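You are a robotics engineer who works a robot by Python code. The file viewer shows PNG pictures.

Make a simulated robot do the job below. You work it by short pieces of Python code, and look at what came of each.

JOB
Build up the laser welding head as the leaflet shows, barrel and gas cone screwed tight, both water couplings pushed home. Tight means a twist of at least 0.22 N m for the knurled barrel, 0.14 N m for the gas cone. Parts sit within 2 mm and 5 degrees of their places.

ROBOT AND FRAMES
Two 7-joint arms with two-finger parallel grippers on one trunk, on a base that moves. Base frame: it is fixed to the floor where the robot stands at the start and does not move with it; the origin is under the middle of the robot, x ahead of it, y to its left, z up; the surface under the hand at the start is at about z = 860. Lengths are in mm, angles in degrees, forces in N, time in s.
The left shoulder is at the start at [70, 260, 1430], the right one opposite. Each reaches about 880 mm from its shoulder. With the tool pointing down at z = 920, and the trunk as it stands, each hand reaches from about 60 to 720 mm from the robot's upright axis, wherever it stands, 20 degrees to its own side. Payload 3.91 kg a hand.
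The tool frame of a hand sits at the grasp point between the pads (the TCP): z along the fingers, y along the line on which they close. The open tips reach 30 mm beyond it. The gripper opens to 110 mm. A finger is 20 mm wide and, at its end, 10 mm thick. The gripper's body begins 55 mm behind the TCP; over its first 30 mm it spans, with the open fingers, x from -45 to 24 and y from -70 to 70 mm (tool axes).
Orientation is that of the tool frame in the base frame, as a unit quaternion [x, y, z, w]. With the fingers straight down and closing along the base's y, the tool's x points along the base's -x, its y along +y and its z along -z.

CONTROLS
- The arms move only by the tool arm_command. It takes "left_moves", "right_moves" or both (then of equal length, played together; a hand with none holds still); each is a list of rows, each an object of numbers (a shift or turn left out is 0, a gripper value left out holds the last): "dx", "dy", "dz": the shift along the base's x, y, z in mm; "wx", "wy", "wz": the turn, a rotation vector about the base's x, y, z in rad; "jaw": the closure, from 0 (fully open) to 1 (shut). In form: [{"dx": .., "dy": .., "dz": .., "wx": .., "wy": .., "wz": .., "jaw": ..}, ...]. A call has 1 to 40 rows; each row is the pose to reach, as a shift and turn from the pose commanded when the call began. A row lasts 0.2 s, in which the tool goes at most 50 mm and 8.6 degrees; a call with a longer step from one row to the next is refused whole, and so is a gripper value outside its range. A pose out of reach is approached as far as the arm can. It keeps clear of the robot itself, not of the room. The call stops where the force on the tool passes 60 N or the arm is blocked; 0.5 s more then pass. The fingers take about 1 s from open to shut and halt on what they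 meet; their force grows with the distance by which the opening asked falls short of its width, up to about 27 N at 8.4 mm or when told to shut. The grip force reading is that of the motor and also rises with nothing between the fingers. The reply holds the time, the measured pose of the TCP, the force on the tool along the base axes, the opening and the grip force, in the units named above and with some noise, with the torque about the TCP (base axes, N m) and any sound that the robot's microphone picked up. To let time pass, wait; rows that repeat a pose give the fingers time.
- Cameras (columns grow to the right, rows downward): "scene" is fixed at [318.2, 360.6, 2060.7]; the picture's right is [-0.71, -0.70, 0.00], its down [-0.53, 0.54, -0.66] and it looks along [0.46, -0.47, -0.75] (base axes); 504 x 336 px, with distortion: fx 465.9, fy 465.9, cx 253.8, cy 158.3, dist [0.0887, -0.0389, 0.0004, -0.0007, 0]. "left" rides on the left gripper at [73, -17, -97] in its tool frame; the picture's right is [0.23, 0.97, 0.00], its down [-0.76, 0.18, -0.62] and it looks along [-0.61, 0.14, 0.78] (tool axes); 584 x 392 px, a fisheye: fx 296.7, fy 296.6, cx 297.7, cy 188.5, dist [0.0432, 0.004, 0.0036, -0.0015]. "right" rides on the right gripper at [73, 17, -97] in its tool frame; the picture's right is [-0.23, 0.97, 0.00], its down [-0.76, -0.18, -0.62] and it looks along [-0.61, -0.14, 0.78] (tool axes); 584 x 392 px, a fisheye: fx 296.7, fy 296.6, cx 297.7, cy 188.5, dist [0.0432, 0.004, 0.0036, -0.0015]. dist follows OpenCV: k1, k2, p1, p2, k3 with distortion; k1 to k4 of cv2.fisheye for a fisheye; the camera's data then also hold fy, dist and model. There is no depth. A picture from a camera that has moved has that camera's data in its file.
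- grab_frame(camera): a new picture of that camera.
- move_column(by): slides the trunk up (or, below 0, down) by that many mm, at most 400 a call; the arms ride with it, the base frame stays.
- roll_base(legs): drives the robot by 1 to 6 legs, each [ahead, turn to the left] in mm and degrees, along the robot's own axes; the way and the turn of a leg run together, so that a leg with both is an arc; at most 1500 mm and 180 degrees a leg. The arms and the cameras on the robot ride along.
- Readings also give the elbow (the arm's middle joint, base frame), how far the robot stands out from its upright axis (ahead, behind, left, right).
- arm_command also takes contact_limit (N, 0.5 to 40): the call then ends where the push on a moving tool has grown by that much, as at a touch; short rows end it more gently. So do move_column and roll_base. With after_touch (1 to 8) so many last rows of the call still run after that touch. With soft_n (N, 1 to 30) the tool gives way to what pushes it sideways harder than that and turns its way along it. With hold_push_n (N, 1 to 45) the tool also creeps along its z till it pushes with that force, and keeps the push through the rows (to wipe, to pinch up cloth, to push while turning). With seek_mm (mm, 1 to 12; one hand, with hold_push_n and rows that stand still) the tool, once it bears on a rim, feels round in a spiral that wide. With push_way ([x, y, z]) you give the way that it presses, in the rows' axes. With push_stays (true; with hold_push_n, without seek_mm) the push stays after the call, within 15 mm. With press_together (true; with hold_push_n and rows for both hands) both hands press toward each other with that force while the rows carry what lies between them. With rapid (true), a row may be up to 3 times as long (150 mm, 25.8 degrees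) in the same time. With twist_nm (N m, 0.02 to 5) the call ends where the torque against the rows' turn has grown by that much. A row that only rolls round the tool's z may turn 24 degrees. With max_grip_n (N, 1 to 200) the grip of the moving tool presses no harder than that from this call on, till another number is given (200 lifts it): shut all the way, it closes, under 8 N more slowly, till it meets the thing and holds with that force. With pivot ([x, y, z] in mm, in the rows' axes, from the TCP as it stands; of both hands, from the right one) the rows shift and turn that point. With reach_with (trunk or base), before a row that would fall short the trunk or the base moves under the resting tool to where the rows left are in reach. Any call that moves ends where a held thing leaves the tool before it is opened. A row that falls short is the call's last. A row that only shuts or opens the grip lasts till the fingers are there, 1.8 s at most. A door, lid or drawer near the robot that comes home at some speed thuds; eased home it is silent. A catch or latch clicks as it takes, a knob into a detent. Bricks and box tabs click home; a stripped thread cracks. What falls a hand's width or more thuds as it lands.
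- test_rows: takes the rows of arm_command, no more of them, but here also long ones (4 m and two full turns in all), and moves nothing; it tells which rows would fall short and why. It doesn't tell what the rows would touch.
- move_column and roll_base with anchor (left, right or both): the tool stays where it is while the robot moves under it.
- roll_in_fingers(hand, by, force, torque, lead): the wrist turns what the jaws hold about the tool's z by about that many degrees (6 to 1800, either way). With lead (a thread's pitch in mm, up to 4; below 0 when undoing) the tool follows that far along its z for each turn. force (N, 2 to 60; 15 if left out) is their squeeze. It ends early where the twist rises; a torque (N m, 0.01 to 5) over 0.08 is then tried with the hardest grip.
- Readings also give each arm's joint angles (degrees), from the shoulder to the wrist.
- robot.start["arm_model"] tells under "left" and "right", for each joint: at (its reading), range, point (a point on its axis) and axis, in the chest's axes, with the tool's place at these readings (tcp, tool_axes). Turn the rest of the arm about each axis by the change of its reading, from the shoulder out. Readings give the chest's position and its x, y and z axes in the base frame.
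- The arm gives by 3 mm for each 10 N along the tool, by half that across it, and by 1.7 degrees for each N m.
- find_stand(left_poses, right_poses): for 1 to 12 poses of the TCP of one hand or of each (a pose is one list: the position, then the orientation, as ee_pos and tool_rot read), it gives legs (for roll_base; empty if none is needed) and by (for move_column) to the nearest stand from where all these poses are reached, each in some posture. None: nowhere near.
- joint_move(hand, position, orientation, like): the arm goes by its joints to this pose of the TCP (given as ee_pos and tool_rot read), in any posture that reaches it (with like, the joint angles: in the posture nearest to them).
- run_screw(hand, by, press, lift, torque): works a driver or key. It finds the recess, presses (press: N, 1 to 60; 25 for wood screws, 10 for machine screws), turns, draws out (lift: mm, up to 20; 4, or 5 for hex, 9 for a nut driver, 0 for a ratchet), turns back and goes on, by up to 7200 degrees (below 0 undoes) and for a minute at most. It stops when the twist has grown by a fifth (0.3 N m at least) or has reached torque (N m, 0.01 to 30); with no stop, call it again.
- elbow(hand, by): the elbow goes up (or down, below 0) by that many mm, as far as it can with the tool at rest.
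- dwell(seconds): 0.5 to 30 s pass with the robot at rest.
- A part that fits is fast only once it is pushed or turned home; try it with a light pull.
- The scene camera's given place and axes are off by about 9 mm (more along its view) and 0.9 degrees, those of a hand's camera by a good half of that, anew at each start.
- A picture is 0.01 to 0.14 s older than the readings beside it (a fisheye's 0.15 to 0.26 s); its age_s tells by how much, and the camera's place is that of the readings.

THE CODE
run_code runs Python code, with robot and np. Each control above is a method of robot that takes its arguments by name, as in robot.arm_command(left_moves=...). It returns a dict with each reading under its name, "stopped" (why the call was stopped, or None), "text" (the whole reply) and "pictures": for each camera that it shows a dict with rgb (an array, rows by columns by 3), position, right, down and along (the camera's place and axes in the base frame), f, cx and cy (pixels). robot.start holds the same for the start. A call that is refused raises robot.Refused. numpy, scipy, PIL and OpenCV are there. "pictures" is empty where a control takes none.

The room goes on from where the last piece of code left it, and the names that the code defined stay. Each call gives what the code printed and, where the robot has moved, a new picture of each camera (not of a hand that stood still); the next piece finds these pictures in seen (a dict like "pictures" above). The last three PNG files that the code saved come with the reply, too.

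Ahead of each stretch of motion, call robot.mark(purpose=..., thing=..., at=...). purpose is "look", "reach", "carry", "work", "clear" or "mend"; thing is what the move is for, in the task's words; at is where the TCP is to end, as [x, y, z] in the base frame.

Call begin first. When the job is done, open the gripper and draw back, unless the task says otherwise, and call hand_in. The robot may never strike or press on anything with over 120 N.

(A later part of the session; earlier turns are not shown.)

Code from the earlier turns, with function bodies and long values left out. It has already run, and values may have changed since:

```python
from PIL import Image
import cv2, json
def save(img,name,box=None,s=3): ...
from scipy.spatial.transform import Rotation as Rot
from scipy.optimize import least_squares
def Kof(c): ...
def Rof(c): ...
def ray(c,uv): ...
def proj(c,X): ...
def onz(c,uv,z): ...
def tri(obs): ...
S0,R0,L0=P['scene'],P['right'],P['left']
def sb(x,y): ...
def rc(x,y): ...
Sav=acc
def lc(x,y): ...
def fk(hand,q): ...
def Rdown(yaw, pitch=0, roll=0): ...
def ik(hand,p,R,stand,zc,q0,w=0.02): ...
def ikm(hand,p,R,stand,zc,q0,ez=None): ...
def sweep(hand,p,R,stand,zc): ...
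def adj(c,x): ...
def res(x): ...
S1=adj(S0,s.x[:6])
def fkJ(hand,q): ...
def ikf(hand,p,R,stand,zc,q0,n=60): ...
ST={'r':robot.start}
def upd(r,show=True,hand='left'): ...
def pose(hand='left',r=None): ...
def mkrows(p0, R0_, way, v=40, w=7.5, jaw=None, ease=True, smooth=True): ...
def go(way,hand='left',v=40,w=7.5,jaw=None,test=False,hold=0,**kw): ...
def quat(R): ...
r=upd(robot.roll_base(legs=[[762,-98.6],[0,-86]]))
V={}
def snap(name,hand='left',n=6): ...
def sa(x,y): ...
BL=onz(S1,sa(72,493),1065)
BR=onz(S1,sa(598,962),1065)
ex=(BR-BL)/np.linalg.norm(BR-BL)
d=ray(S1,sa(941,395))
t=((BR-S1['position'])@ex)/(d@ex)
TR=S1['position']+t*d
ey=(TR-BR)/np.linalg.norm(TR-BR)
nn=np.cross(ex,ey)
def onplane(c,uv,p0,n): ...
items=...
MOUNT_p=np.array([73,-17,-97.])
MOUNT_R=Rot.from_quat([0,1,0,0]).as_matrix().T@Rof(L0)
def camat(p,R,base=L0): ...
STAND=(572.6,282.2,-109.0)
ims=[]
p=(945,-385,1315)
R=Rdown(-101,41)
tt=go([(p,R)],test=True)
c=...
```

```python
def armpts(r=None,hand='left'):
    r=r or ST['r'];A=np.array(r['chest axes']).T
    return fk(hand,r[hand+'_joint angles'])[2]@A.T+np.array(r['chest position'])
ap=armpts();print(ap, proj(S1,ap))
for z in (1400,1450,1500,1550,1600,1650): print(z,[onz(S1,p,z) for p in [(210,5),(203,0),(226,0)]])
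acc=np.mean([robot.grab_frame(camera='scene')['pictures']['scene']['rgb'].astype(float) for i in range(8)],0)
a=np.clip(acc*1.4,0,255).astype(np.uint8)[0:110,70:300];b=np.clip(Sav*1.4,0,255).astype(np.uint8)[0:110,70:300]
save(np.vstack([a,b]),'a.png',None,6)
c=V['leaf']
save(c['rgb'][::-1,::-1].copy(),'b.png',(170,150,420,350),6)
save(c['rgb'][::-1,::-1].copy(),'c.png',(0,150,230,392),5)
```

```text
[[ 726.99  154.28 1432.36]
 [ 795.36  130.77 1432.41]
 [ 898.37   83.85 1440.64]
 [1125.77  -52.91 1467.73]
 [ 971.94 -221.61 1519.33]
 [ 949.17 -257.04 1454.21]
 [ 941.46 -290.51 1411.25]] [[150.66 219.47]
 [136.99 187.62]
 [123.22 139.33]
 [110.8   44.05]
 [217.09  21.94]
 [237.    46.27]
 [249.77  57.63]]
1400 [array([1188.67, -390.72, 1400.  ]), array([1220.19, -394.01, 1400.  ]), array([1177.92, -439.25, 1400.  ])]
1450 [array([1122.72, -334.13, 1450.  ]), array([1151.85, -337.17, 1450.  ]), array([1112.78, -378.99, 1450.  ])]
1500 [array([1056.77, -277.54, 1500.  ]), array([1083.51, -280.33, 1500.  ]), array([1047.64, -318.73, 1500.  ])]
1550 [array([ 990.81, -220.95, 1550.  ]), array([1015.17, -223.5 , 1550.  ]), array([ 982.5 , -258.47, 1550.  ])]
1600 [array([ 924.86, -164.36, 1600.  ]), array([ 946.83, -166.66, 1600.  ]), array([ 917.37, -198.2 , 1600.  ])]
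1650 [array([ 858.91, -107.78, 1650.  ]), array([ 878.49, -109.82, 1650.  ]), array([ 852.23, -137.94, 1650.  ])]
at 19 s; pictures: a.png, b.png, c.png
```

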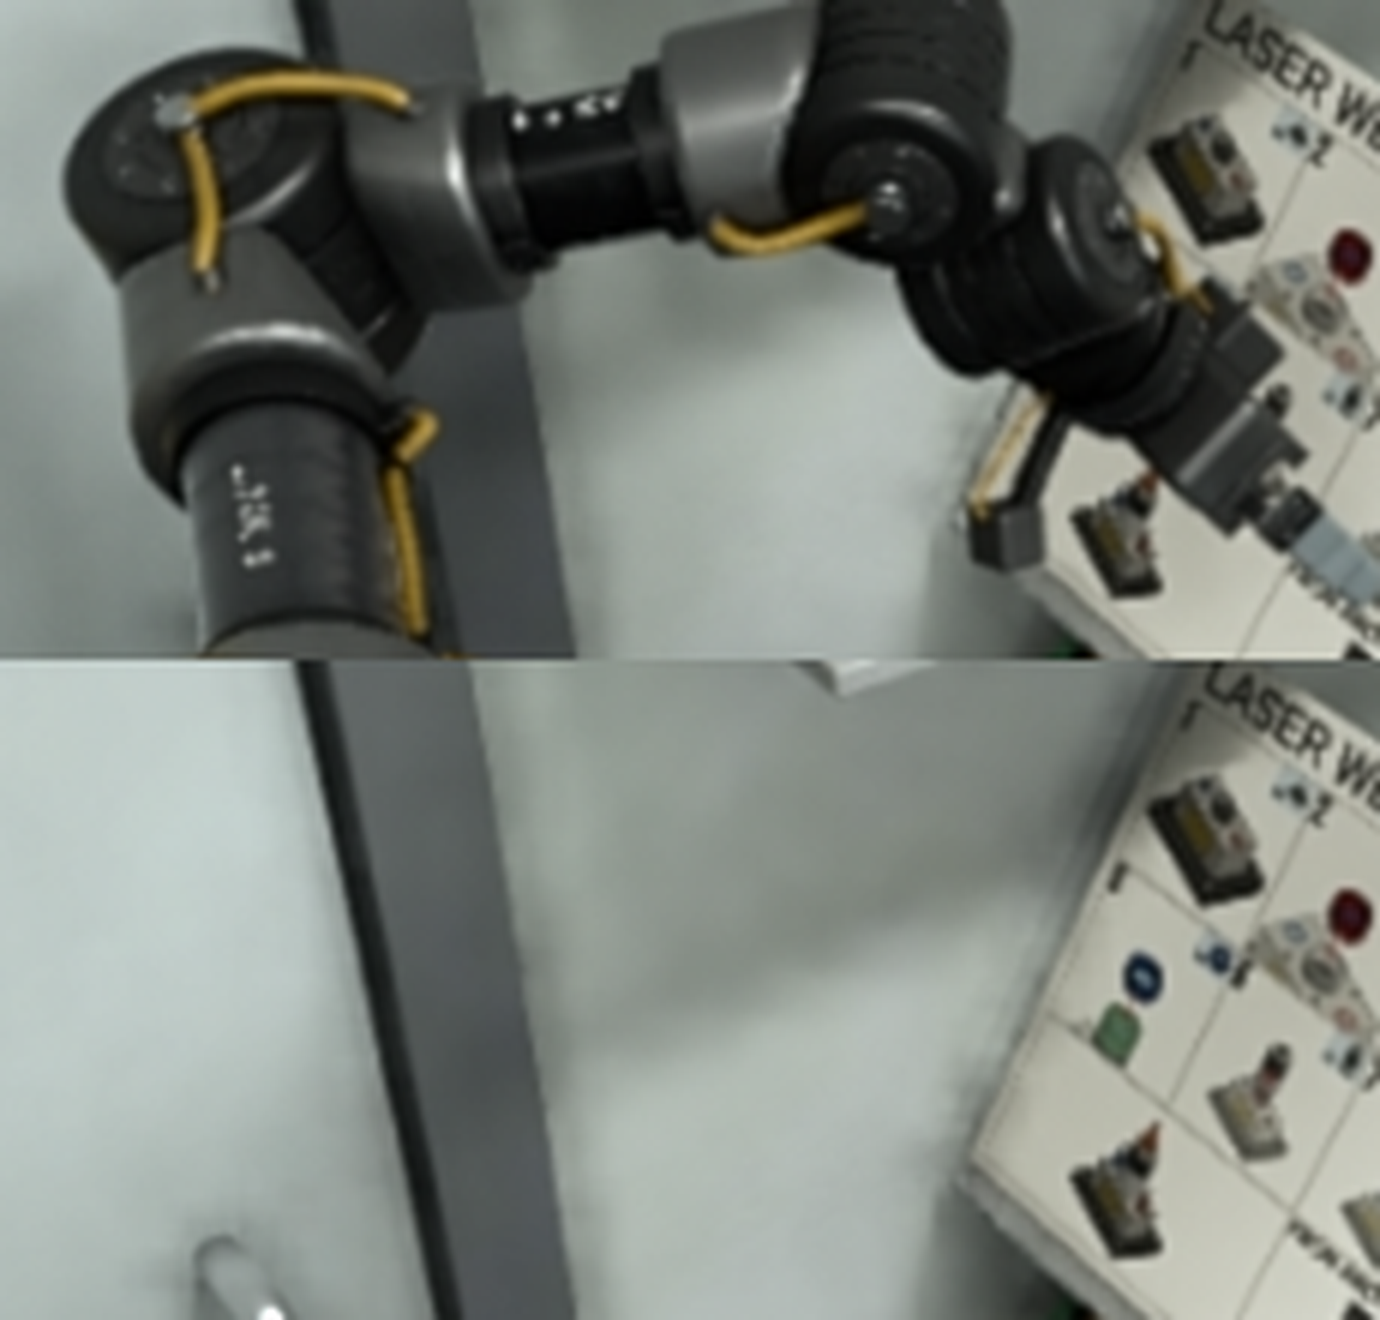

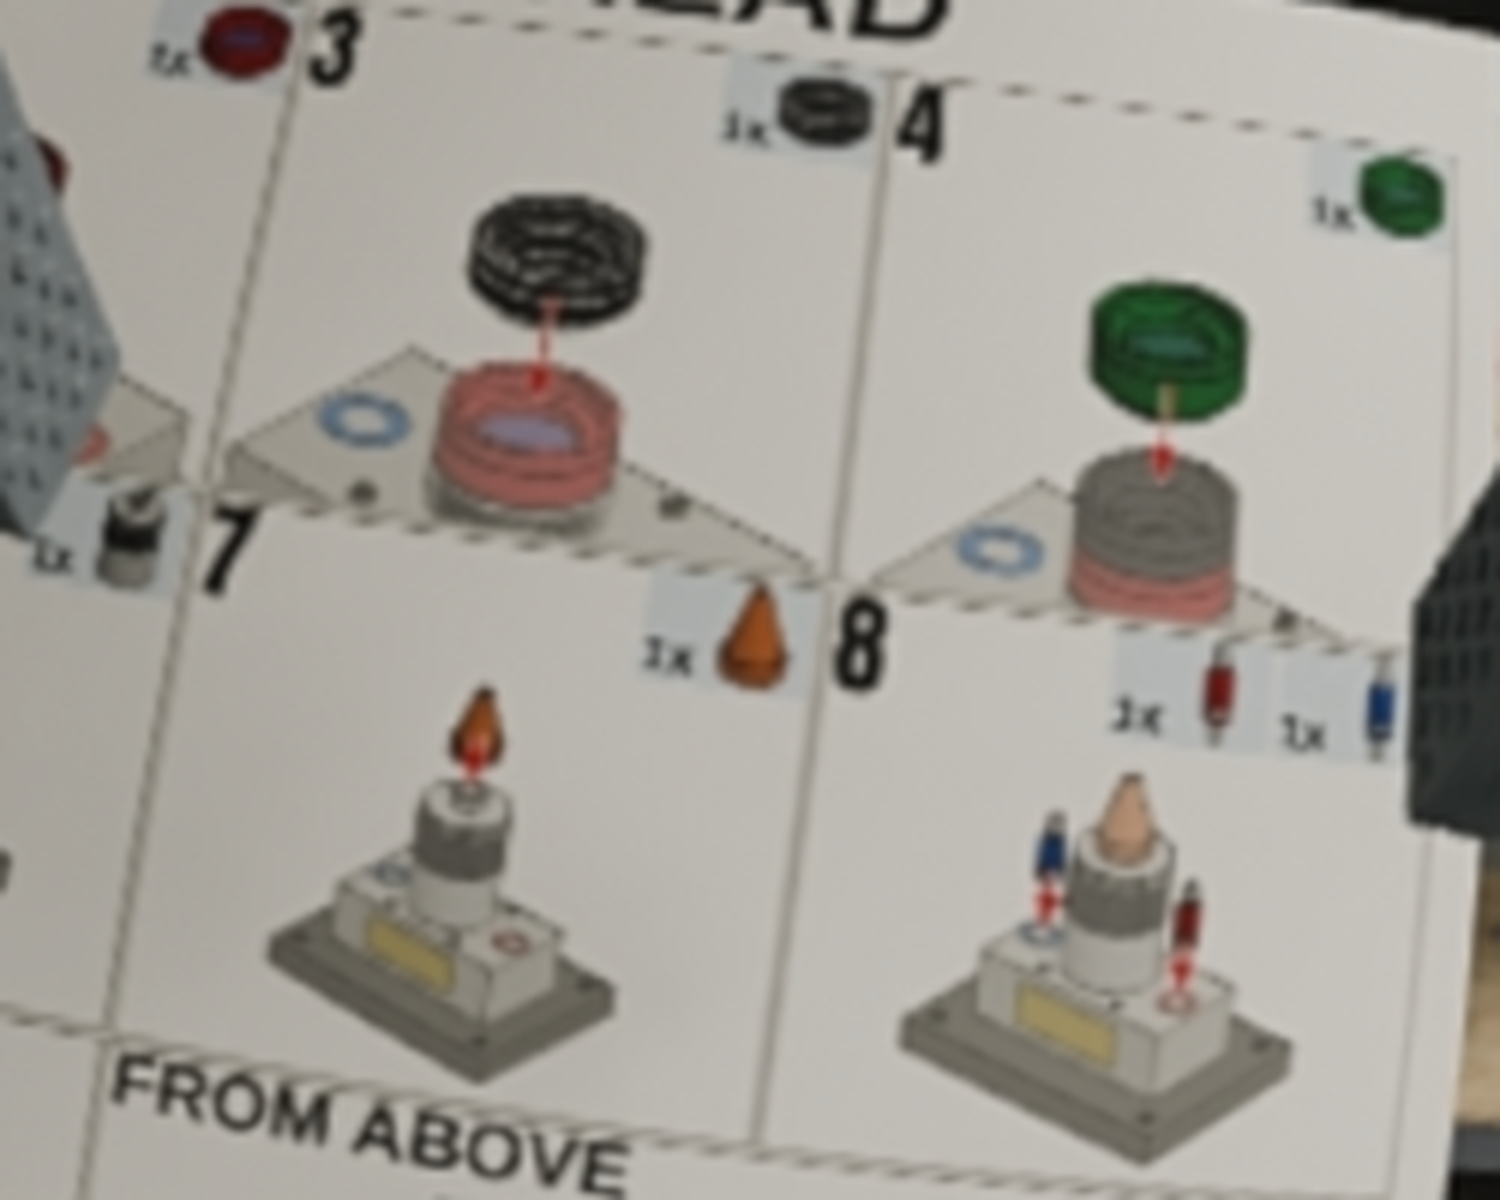

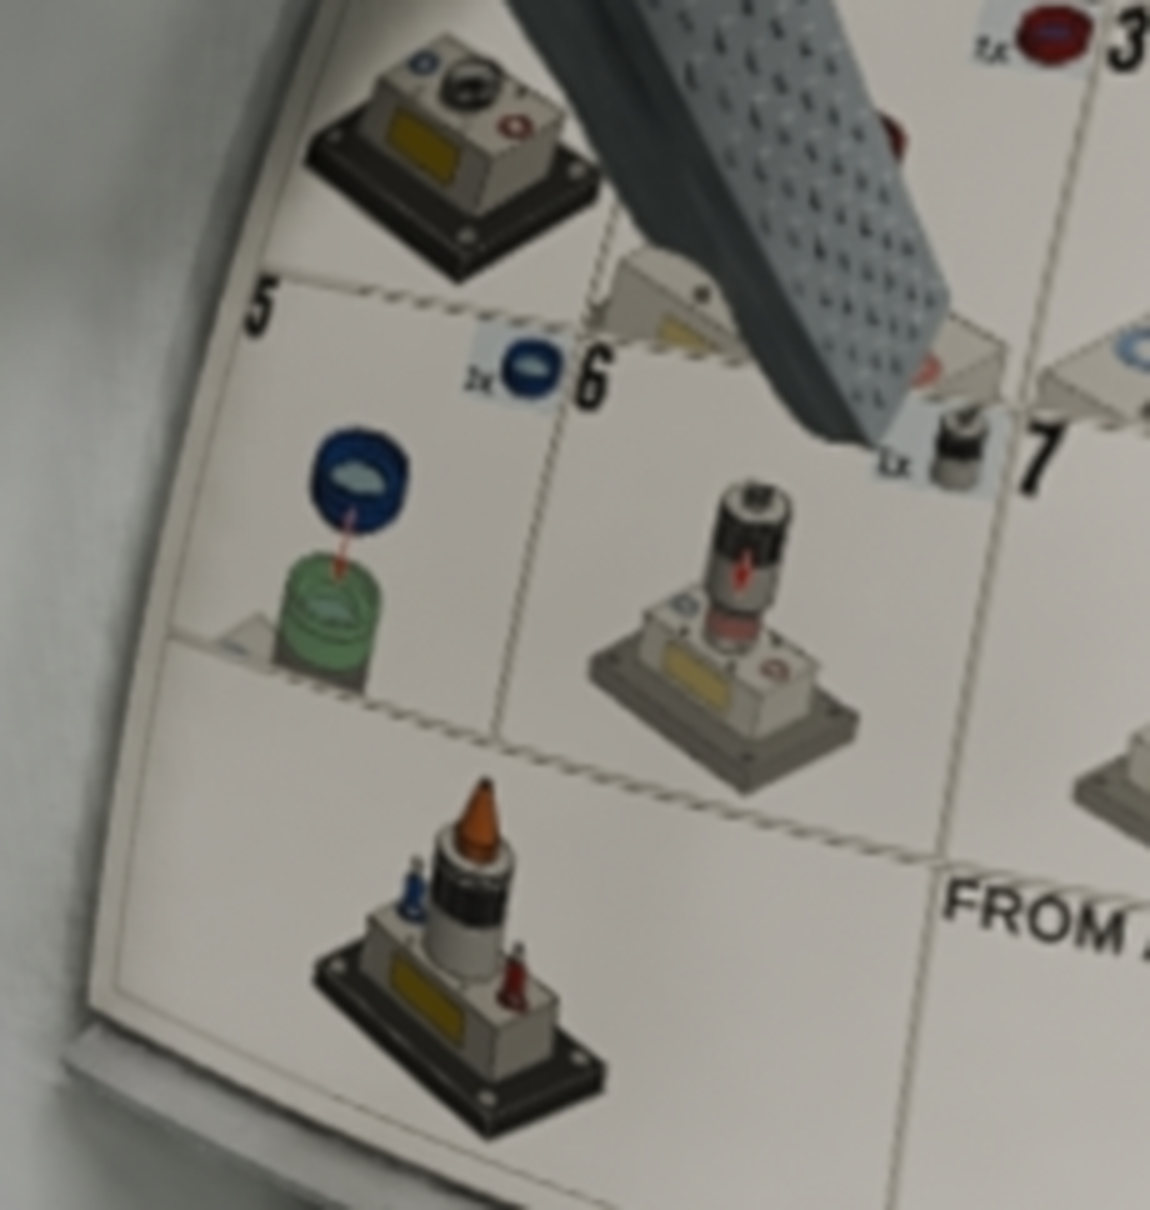

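```python
p=(895,-255,1100);R=Rdown(-112,0)
way=[((895,-335,1225),Rdown(-104,33)),(p,R)]
tt=go(way,test=True);print(tt)
print(proj(camat(p,R),np.array([(849,-238,880),(961,-207,880),(1073,-245,880),(1026,-308,880),(944,-318,930),(1079,-364,900),(857,-316,900)])).round(0).tolist())
if tt.startswith('every'):
    robot.mark(purpose='reach',thing='red lens ring',at=[849,-238,900])
    go(way,v=35)
    c=snap('t0',n=8);print(c['Rt'].T@(c['position']-c['tcp']))
    save(c['rgb'],'a.png',(200,0,584,220),4)
```

```text
every row is in reach
[[252.0, 49.0], [356.0, 4.0], [457.0, 35.0], [417.0, 90.0], [356.0, 124.0], [460.0, 136.0], [272.0, 121.0]]
t 22.2 stop: None | left [ 895.6 -255.5 1098.1] F [0.3, 0.5, 0.4] T [-0.01, 0.0, 0.01] gap 110.2 gf 0.2 q [105.4, 69.0, -126.4, 113.0, -67.5, -3.6, 128.5] elb [1069.9, -129.9, 1456.9]
    ["left joints allow a turn about the tool's z of: [300.0, -40.0]", 'stops so far: 1']
[ 71.26 -17.53 -98.42]
at 22 s; pictures: scene, left, a.png
```

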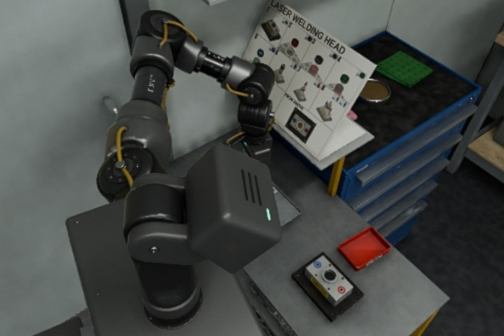

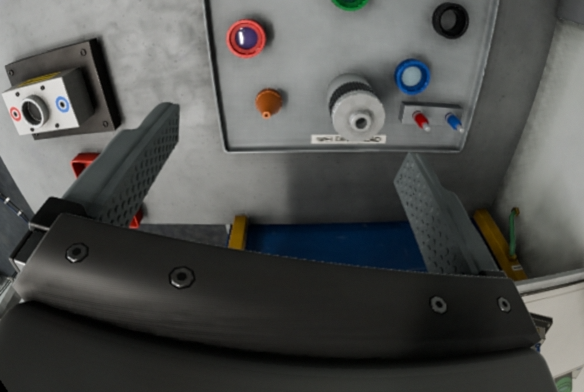

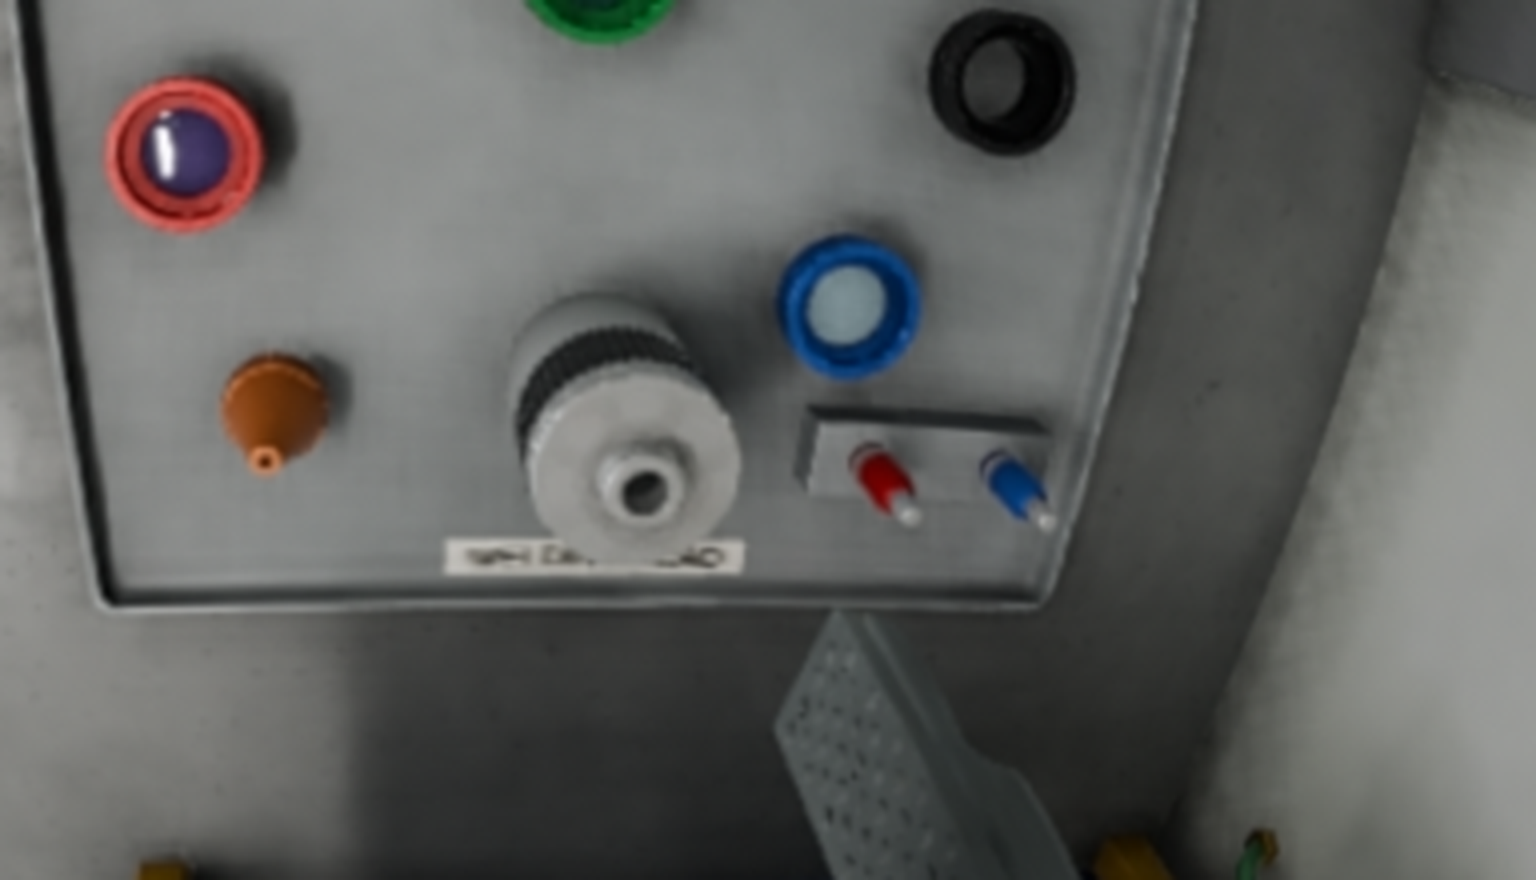

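```python
def tpose(c):
    U,_,Vt=np.linalg.svd(Rof(c)@MOUNT_R.T);R=U@Vt
    return c['position']-R@MOUNT_p,R
def pose(hand='left',r=None):
    if hand=='left' and r is None: return tpose(robot.grab_frame(camera='left')['pictures']['left'])
    r=r or ST['r'];return np.array(r[hand+'_ee_pos'],float),Rot.from_quat(r[hand+'_tool_rot']).as_matrix()
c=V['t0']
def t0c(x,y): return (200+x/4-.5,y/4-.5)
print(pose(),pose(r=ST['r']))
red=onz(c,t0c(185,154),881);print('red',red,'dia',np.linalg.norm(onz(c,t0c(107,154),881)-onz(c,t0c(263,154),881)))
for n,u,z in [('black',(1003,82),881),('blue',(850,308),881),('cone',(265,461),914),('barrel',(644,488),950),('cr',(908,512),910),('cb',(1043,517),910)]: print(n,onz(c,t0c(*u),z))
YAW=-150
p=(red[0],red[1],955);robot.mark(purpose='reach',thing='red lens ring',at=[red[0],red[1],900])
go([(p,Rdown(YAW))],v=35,jaw=0.48)
c=snap('h_red',n=8);print(tpose(c),c['Rt'].T@(c['position']-np.array(ST['r']['left_ee_pos'])))
save(c['rgb'],'a.png',(150,0,450,260),4)
```

```text
(array([ 894.37, -256.69, 1099.36]), array([[ 0.37,  0.93,  0.  ],
       [ 0.93, -0.37, -0.  ],
       [-0.  ,  0.  , -1.  ]])) (array([ 895.6, -255.5, 1098.1]), array([[ 0.37,  0.93,  0.  ],
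       [ 0.93, -0.37, -0.  ],
       [-0.  ,  0.  , -1.  ]]))
red [ 845.3  -227.26  881.  ] dia 40.75256620781388
black [1062.93 -230.48  881.  ]
blue [1018.5  -293.08  881.  ]
cone [ 853.88 -303.82  914.  ]
barrel [ 945.22 -307.93  950.  ]
cr [1027.89 -344.42  910.  ]
cb [1071.76 -350.25  910.  ]
t 24.2 stop: None | left [ 845.5 -224.4  955.4] F [-0.1, -0.2, 0.4] T [0.01, 0.02, 0.0] gap 57.6 gf 0.0 q [80.0, 58.1, -124.1, 106.1, -49.6, -16.1, 92.8] elb [1017.9, -174.5, 1374.1]
    ["left joints allow a turn about the tool's z of: [270.0, -80.0]", 'stops so far: 1']
(array([ 844.99, -224.72,  956.95]), array([[ 0.86,  0.5 , -0.  ],
       [ 0.5 , -0.86, -0.  ],
       [-0.  ,  0.  , -1.  ]])) [ 72.4  -16.98 -98.55]
at 24 s; pictures: scene, left, a.png
```

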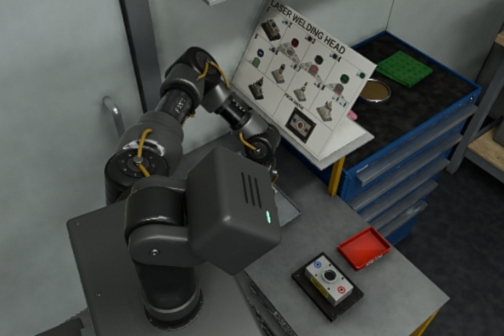

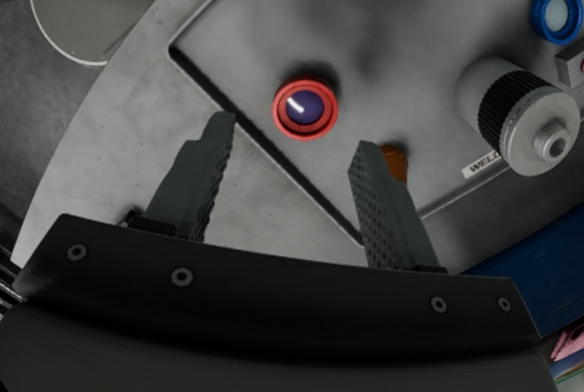

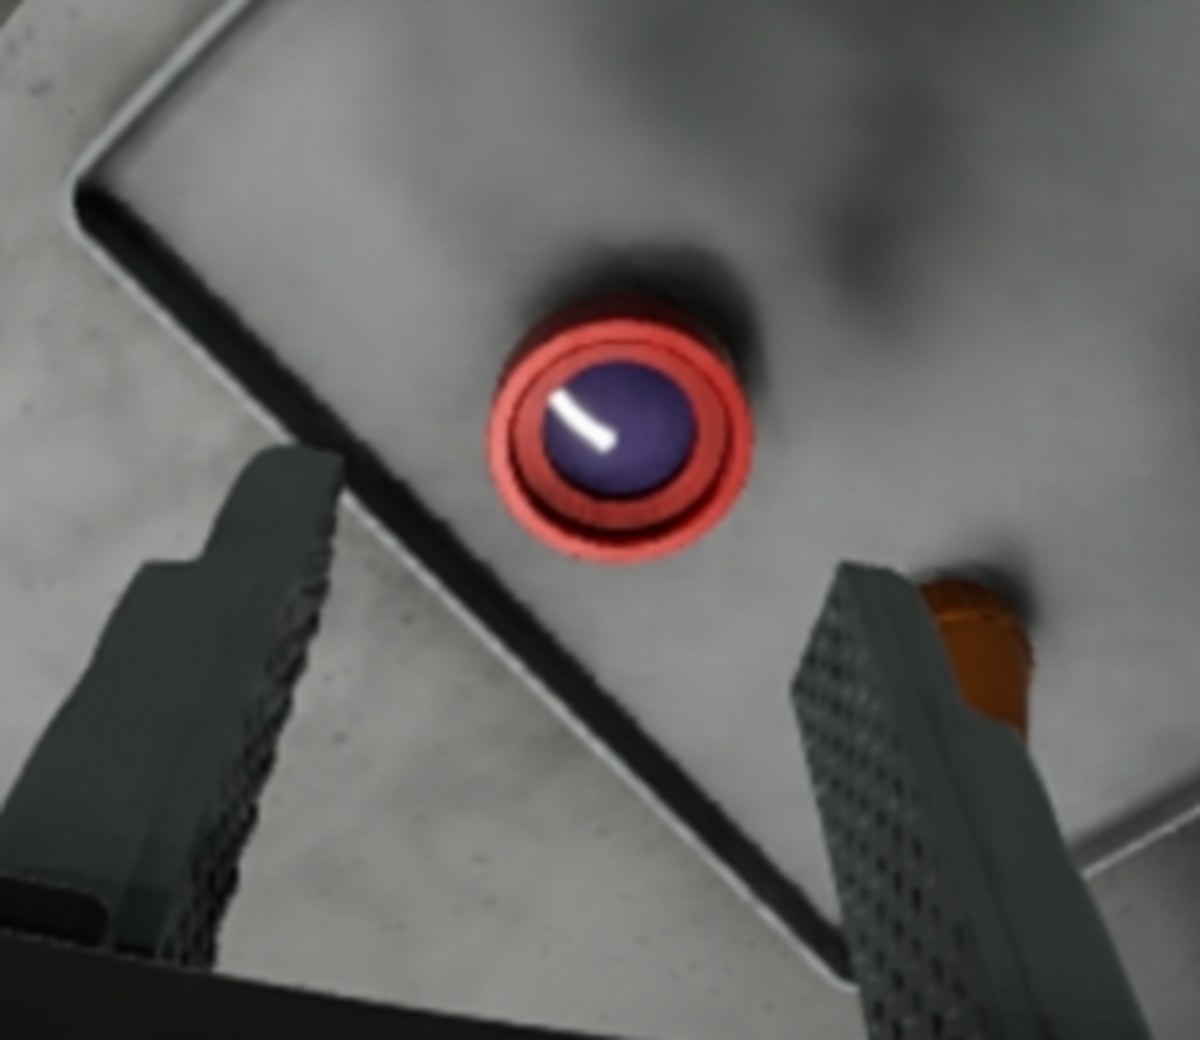

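```python
def zoom(c,box,s=8,marks=(),gain=1.0,gamma=1.0):
    x0,y0,x1,y1=box;img=c['img'] if 'img' in c else c['rgb'].astype(float)
    a=cv2.resize(img[y0:y1,x0:x1].astype(np.float32),None,fx=s,fy=s,interpolation=cv2.INTER_CUBIC)
    a=np.ascontiguousarray(np.clip(255*np.clip(a*gain/255,0,1)**gamma,0,255).astype(np.uint8))
    for m in marks:
        col=(0,255,0)
        if isinstance(m,tuple): m,col=m
        for u in np.reshape(m,(-1,2)): cv2.circle(a,(int(round((u[0]-x0+.5)*s-.5)),int(round((u[1]-y0+.5)*s-.5))),1,col,-1)
    for x in range((x0+9)//10*10,x1,10): cv2.line(a,(int((x-x0+.5)*s),0),(int((x-x0+.5)*s),6),(255,255,0));cv2.putText(a,str(x),(int((x-x0+.5)*s)-12,18),0,.35,(255,255,0))
    for y in range((y0+9)//10*10,y1,10): cv2.line(a,(0,int((y-y0+.5)*s)),(6,int((y-y0+.5)*s)),(255,255,0));cv2.putText(a,str(y),(8,int((y-y0+.5)*s)+4),0,.35,(255,255,0))
    return a
def tile(ims,name,cols=2):
    h=max(i.shape[0] for i in ims);w=max(i.shape[1] for i in ims);rows=(len(ims)+cols-1)//cols
    o=np.zeros((h*rows,w*cols,3),np.uint8)
    for k,i in enumerate(ims): o[k//cols*h:k//cols*h+i.shape[0],k%cols*w:k%cols*w+i.shape[1]]=i
    Image.fromarray(o).save(name)
def fing(c,g,X=10):
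    p,R=tpose(c);return proj(c,np.array([p+R@np.array([x,y*g/2,30]) for x in (X,-X) for y in (-1,1)]))
print(fing(V['t0'],110.2),fing(V['h_red'],57.6))
tile([zoom(V['t0'],(140,90,200,160),8,[fing(V['t0'],110.2)],1.5),zoom(V['leaf'],(380,135,440,205),8,[fing(V['t0'],110.2)],1.2),
      zoom(V['h_red'],(195,95,255,165),8,[fing(V['h_red'],57.6)],1.8),zoom(V['h_red'],(335,125,395,195),8,[fing(V['h_red'],57.6)],1.8)],'a.png')
V['L0']=dict(L0);V['L0']['img']=L0['rgb'].astype(float)
tile([zoom(V['t0'],(0,35,130,150),7),zoom(V['L0'],(0,0,110,60),7)],'b.png')
```

```text
[[189.36 108.63]
 [405.35 153.24]
 [188.13 144.13]
 [390.45 182.9 ]] [[242.97 117.92]
 [359.   142.04]
 [237.98 153.05]
 [346.34 173.87]]
at 24 s; pictures: a.png, b.png
```

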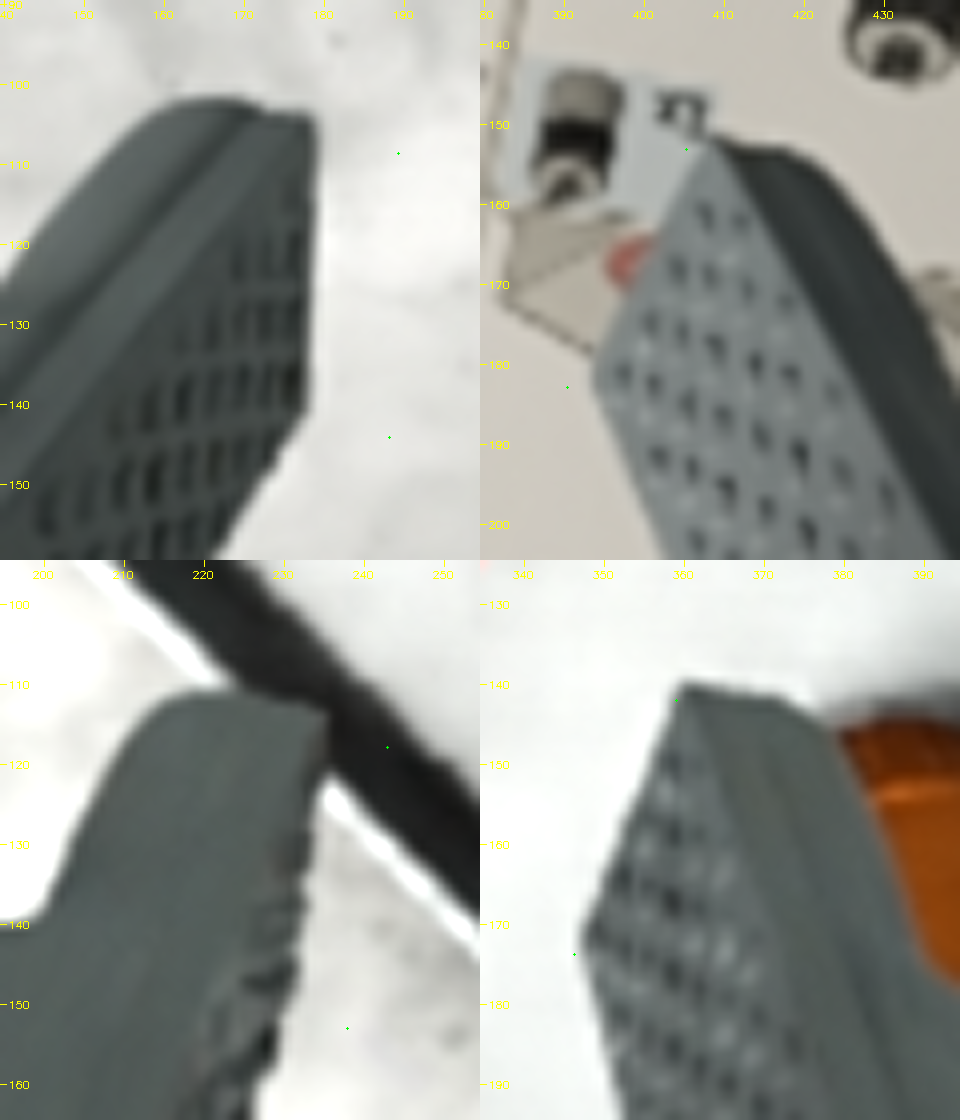

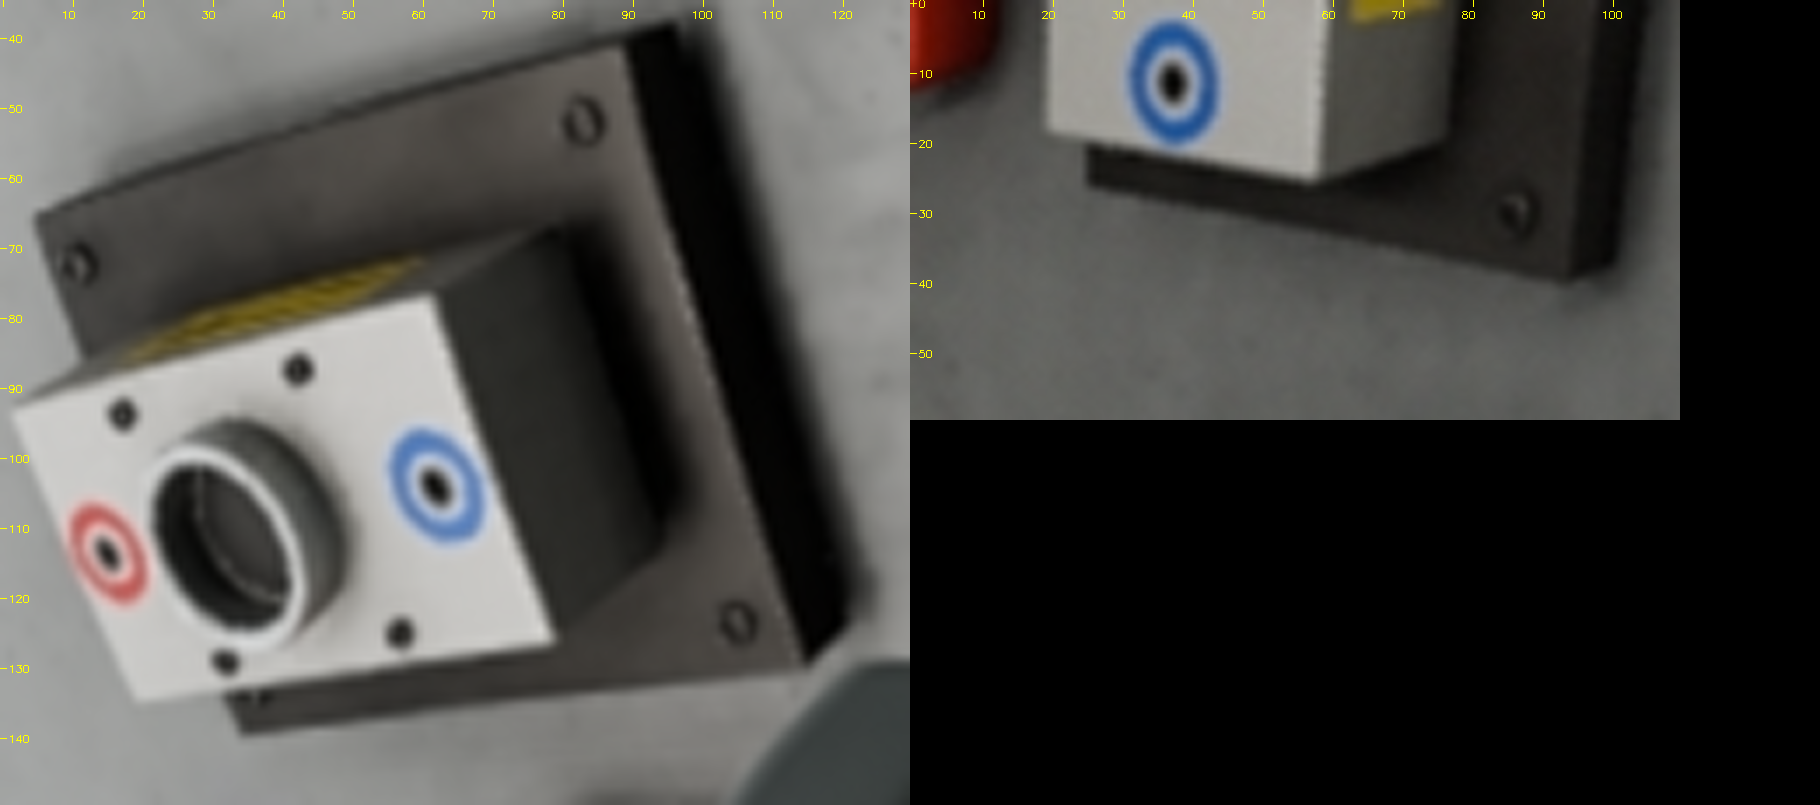

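```python
from scipy.ndimage import map_coordinates,gaussian_filter
CAL=np.zeros(6)
def cam(c,x=None,dv=None):
    x=CAL if x is None else x
    if 'tp' not in c: c['tp']=tpose(c)
    p,R=c['tp']
    if dv is not None: p=p+dv[:3];R=Rot.from_rotvec(np.radians(dv[3:])).as_matrix()@R
    d={k:c[k] for k in('f','fy','cx','cy','dist','model')}
    d['position']=p+R@(MOUNT_p+x[:3]);d['right'],d['down'],d['along']=(R@Rot.from_rotvec(np.radians(x[3:6])).as_matrix()@MOUNT_R).T
    return d
def toolcam(x=None):
    return cam(dict(L0,tp=(np.zeros(3),np.eye(3))),x)
def circ(X,r,a,R=None):
    a=np.radians(a);o=np.c_[r*np.cos(a),r*np.sin(a),0*a]
    return np.array(X)+(o if R is None else o@R.T)
def edges(c,X,r,ch=(1/3,1/3,1/3),sign=0,arc=(0,360),w=2.5,step=4,cm=None,thr=0.35):
    # sub-pixel edge points near a level circle; sign +1: channel grows outward
    cm=cm or cam(c);a=np.arange(arc[0],arc[1],step,dtype=float)
    u=proj(cm,circ(X,r,a));t=proj(cm,circ(X,r,a+.5))-u;n=np.c_[t[:,1],-t[:,0]];n/=np.linalg.norm(n,axis=1)[:,None]
    n*=np.sign(np.sum(n*(proj(cm,circ(X,r+.1,a))-u),1))[:,None]
    g=c['img']@np.array(ch,float) if not callable(ch) else ch(c['img']);g=gaussian_filter(g,0.5)
    s=np.arange(-w,w+.01,.1);pts=u[:,None]+s[None,:,None]*n[:,None]
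    pr=map_coordinates(g,[pts[...,1],pts[...,0]],order=3,mode='nearest');d=np.gradient(pr,axis=1)*10
    d=np.abs(d) if sign==0 else d*sign;k=d.argmax(1);m=d.max(1)
    ok=(k>0)&(k<len(s)-1)&(m>thr*np.median(m))&(u[:,0]>2)&(u[:,0]<581)&(u[:,1]>2)&(u[:,1]<389)
    return pts[np.arange(len(a)),k][ok]
def cres(cm,pts,X,r):
    q=onz(cm,pts,X[2]);d=q-X;rr=np.hypot(d[:,0],d[:,1]);f=X+d*(r/rr)[:,None]
    a=np.degrees(np.arctan2(d[:,1],d[:,0]));u=proj(cm,f);t=proj(cm,circ(X,r,a+.5))-u;t/=np.linalg.norm(t,axis=1)[:,None]
    e=pts-u;return e[:,0]*t[:,1]-e[:,1]*t[:,0]
def blob(c,uv,rad=3.5,dark=True):
    g=c['img'].mean(2);uv=np.array(uv,float)
    for i in range(5):
        y,x=np.mgrid[0:g.shape[0],0:g.shape[1]];d=np.hypot(x-uv[0],y-uv[1]);m=d<rad
        bg=np.median(g[(d>=rad)&(d<rad+1.5)]);w=np.clip((bg-g)*(1 if dark else -1),0,None)*m
        uv=np.array([(w*x).sum(),(w*y).sum()])/w.sum()
    return uv
def b0c(x,y): return (220+x/5-.5,y/5-.5)
PT={'rp':{'t0':(14.9,113.6),'b0':b0c(319,533)},'bp':{'t0':(61.9,104.0),'b0':b0c(640,262),'L0':(37.2,11.2)},
'A':{'t0':blob(V['t0'],(42.2,87.2)),'b0':blob(V['b0'],b0c(481,239),4)},'B':{'t0':blob(V['t0'],(17.1,93.6)),'b0':blob(V['b0'],b0c(308,391),4)},
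'C':{'t0':blob(V['t0'],(56.9,125),3),'b0':blob(V['b0'],b0c(637,413),4)},'D':{'t0':(31.9,128.9),'b0':blob(V['b0'],b0c(467,551),4)},
'k1':{'t0':(61.6,76.4),'b0':b0c(586,107),'L0':(58.2,25.4)},'k2':{'t0':(79,126.4),'b0':b0c(777,337),'L0':(19.2,18.2)},'k3':{'t0':(19,134.8),'b0':b0c(372,654)},'k4':{'t0':(1,92.7),'b0':b0c(182,473)},
'p1':{'t0':(83,51.7),'L0':(86.3,29.8)},'p2':{'t0':(105.2,123.3),'b0':b0c(816,320)},'p3':{'t0':(11,72.2),'b0':b0c(116,401)},
'tip':{'t0':t0c(265,461),'L0':lc(135,652)},'redc':{'t0':t0c(185,154),'h_red':(150+620/4-.5,439/4-.5),'L0':lc(324,617)},
'stub':{'t0':t0c(644,488),'h_red':(557.5,147)},'bluec':{'t0':t0c(850,308),'h_red':(560,17)}}
FG=[(110.2,10,-1,(179.0,103.8)),(110.2,-10,-1,(178.0,141.0)),(110.2,10,1,(408.3,151.4)),(110.2,-10,1,(393.4,181.3)),(57.6,10,-1,(235.8,113.8)),(57.6,10,1,(359.6,139.8)),(57.6,-10,1,(346.9,171.5))]
SIG={'stub':1.5,'bluec':1.5,'tip':.7,'redc':.5}
def bundle(PT,CI={},verbose=True):
    pn=list(PT);cn=list(CI);vn=sorted({v for n in pn for v in PT[n]}|{v for n in cn for v in CI[n]['e']})
    X0=[tri([(cam(V[v]),u) for v,u in PT[n].items()])[0] for n in pn]
    x0=np.r_[CAL,0,0,0,np.zeros(6*len(vn)),np.ravel(X0),np.ravel([list(CI[n]['X'])+[CI[n]['r']] for n in cn])]
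    a=9+6*len(vn);b=a+3*len(pn)
    def f(x,det=False):
        cs={v:cam(V[v],x[:6],x[9+6*i:15+6*i]) for i,v in enumerate(vn)};r=[];D={}
        for n,X in zip(pn,x[a:b].reshape(-1,3)):
            for v,u in PT[n].items(): e=proj(cs[v],X)-u;r+=list(e/SIG.get(n,.3));D[n,v]=e
        for n,X in zip(cn,x[b:].reshape(-1,4)):
            for v,u in CI[n]['e'].items(): e=cres(cs[v],u,X[:3],X[3]);r+=list(e/.3*np.sqrt(8/len(u)));D[n,v]=np.array([e.mean(),e.std()])
        tc=toolcam(x[:6])
        for g,X,sy,u in FG: e=proj(tc,np.array([X*(1+x[8]/10),sy*(g+x[7])/2,30+x[6]]))-u;r+=list(e/.4);D['f',g,X,sy]=e
        r+=list(x[:9]/np.array([4,4,4,.4,.4,.4,1.5,1,.5]))
        for i,v in enumerate(vn): r+=list(x[9+6*i:15+6*i]/(np.array([.4,.4,.4,.06,.06,.06])*(3 if v=='L0' else 1)))
        Z=dict(zip(pn,x[a:b].reshape(-1,3)))
        for n in ('bp','k1','k2','k3','k4'): r.append((Z[n][2]-Z['rp'][2])/.3)
        return D if det else np.array(r)
    s=least_squares(f,x0,loss='soft_l1');x=s.x
    sd=np.sqrt(np.diag(np.linalg.inv(s.jac.T@s.jac)))
    if verbose:
        print('cal',x[:9],'sd',sd[:9],'cost',s.cost)
        for i,v in enumerate(vn): print(v,x[9+6*i:15+6*i])
        for n,X,S in zip(pn,x[a:b].reshape(-1,3),sd[a:b].reshape(-1,3)): print(n,X,S)
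        for n,X,S in zip(cn,x[b:].reshape(-1,4),sd[b:].reshape(-1,4)): print(n,X,S)
        print({k:v.round(1).tolist() for k,v in f(x,True).items() if np.abs(v).max()>.5})
    W=dict(zip(pn,x[a:b].reshape(-1,3)));W.update(zip(cn,x[b:].reshape(-1,4)))
    return x[:6],W
CAL,W=bundle(PT)
```

```text
cal [-5.73  1.94  5.65 -0.32  0.34 -0.08 -0.49  0.56 -0.43] sd [0.63 0.41 1.72 0.13 0.19 0.11 1.59 0.52 0.12] cost 14.265343701880514
L0 [-0.47 -0.05 -0.15  0.04  0.02 -0.02]
b0 [ 0.1  -0.02  0.05 -0.   -0.01  0.  ]
h_red [ 0.27  0.03 -0.08  0.   -0.01  0.  ]
t0 [-0.36 -0.01  0.04  0.    0.02 -0.  ]
rp [ 535.23 -225.1   915.35] [0.97 0.81 2.1 ]
bp [ 624.92 -237.6   915.7 ] [0.72 0.76 2.11]
A [ 607.5  -209.92  916.95] [0.78 0.7  2.14]
B [ 559.77 -203.35  916.6 ] [0.93 0.74 2.23]
C [ 600.65 -259.49  916.94] [0.84 0.82 2.14]
D [ 552.9  -252.84  916.6 ] [0.99 0.89 2.24]
k1 [ 641.7  -207.74  915.04] [0.68 0.69 2.1 ]
k2 [ 632.92 -270.36  915.29] [0.74 0.83 2.09]
k3 [ 519.35 -253.33  915.32] [1.1  0.95 2.12]
k4 [ 528.17 -192.81  915.33] [1.   0.8  2.12]
p1 [ 654.39 -193.17  877.95] [0.68 0.73 2.15]
p2 [ 641.44 -288.02  878.13] [0.88 0.94 2.18]
p3 [ 519.73 -174.27  878.17] [1.24 0.82 2.48]
tip [ 855.43 -308.7   908.8 ] [0.86 1.39 2.78]
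redc [ 846.6  -232.02  876.39] [0.62 0.68 2.32]
stub [ 946.66 -312.4   945.28] [1.3  2.72 3.12]
bluec [1018.1  -296.49  880.73] [3.13 3.12 5.24]
{('redc', 't0'): [-0.6, 0.0], ('f', 110.2, 10, -1): [0.1, 0.5]}
at 24 s; pictures: none, as the robot has not moved
```

```python
CI={}
def addc(name,X,r,views,**kw):
    CI[name]={'X':np.array(X,float),'r':r,'e':{}}
    for v,k in views.items(): CI[name]['e'][v]=edges(V[v],np.array(X,float),r,**{**kw,**k})
print(np.linalg.norm(onz(cam(V['h_red']),(150+488/4-.5,438/4-.5),876.4)-onz(cam(V['h_red']),(150+754/4-.5,438/4-.5),876.4)))
cc=tri([(cam(V['b0']),b0c(477,413)),(cam(V['t0']),(31.5,113))]);print(cc)
RG=(1,-.5,-.5)
addc('red_o',W['redc'],20.2,{'h_red':{},'t0':{}},ch=RG,sign=-1)
addc('col_o',cc[0],19,{'b0':{},'t0':{}},sign=-1,w=1.8)
addc('col_i',cc[0],16,{'b0':{},'t0':{}},sign=1,w=1.8)
PT.pop('redc')
CAL,W=bundle(PT,CI)
def cm_(v,n): return proj(cam(V[v]),circ(W[n][:3],W[n][3],np.arange(0,360,5.)))
tile([zoom(V['h_red'],(265,65,350,150),8,[cm_('h_red','red_o')]),zoom(V['b0'],(285,50,350,115),10,[cm_('b0','col_o'),cm_('b0','col_i')]),zoom(V['t0'],(5,85,65,140),11,[cm_('t0','col_o'),cm_('t0','col_i')]),zoom(V['L0'],(25,130,105,175),9,[cm_('L0','red_o')],1.3)],'a.png')
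```

```text
41.38644483508192
(array([ 580.4 , -231.32,  926.13]), [0.28974950439249514, 0.28974950439234537])
cal [-5.97  2.11  5.54 -0.25  0.44 -0.08 -0.48  0.55 -0.45] sd [0.63 0.4  1.71 0.12 0.18 0.11 1.59 0.52 0.13] cost 28.264780349909465
L0 [-0.19  0.18 -0.23  0.08  0.02  0.03]
b0 [ 0.04  0.   -0.01  0.   -0.    0.  ]
h_red [ 0.38 -0.13 -0.03 -0.   -0.01  0.  ]
t0 [-0.44  0.1   0.06  0.01  0.02 -0.  ]
rp [ 535.58 -224.59  915.87] [0.91 0.73 2.02]
bp [ 625.08 -237.09  916.2 ] [0.7  0.66 2.03]
A [ 607.7  -209.46  917.5 ] [0.75 0.62 2.05]
B [ 560.1  -202.88  917.25] [0.87 0.67 2.14]
C [ 600.85 -258.94  917.38] [0.8  0.72 2.08]
D [ 553.24 -252.27  917.14] [0.93 0.78 2.17]
k1 [ 641.82 -207.28  915.53] [0.66 0.61 2.03]
k2 [ 633.09 -269.78  915.78] [0.72 0.71 2.02]
k3 [ 519.77 -252.73  915.85] [1.02 0.84 2.04]
k4 [ 528.5  -192.35  915.88] [0.94 0.74 2.04]
p1 [ 654.41 -192.65  878.44] [0.66 0.65 2.07]
p2 [ 641.6  -287.36  878.56] [0.87 0.8  2.11]
p3 [ 520.26 -173.78  879.09] [1.14 0.75 2.33]
tip [ 855.34 -308.13  908.9 ] [0.86 1.28 2.78]
stub [ 946.36 -311.61  946.02] [1.3  2.64 3.07]
bluec [1017.22 -295.55  882.23] [3.09 3.04 5.13]
red_o [ 847.31 -231.33  881.93   20.07] [0.8  0.73 2.82 0.23]
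col_o [ 580.42 -230.9   927.89   19.67] [0.73 0.62 1.99 0.12]
col_i [ 580.26 -230.78  927.61   16.27] [0.73 0.63 2.01 0.11]
{('k1', 'L0'): [-0.5, -0.1], ('f', 110.2, -10, -1): [0.3, -0.5]}
at 24 s; pictures: a.png
```

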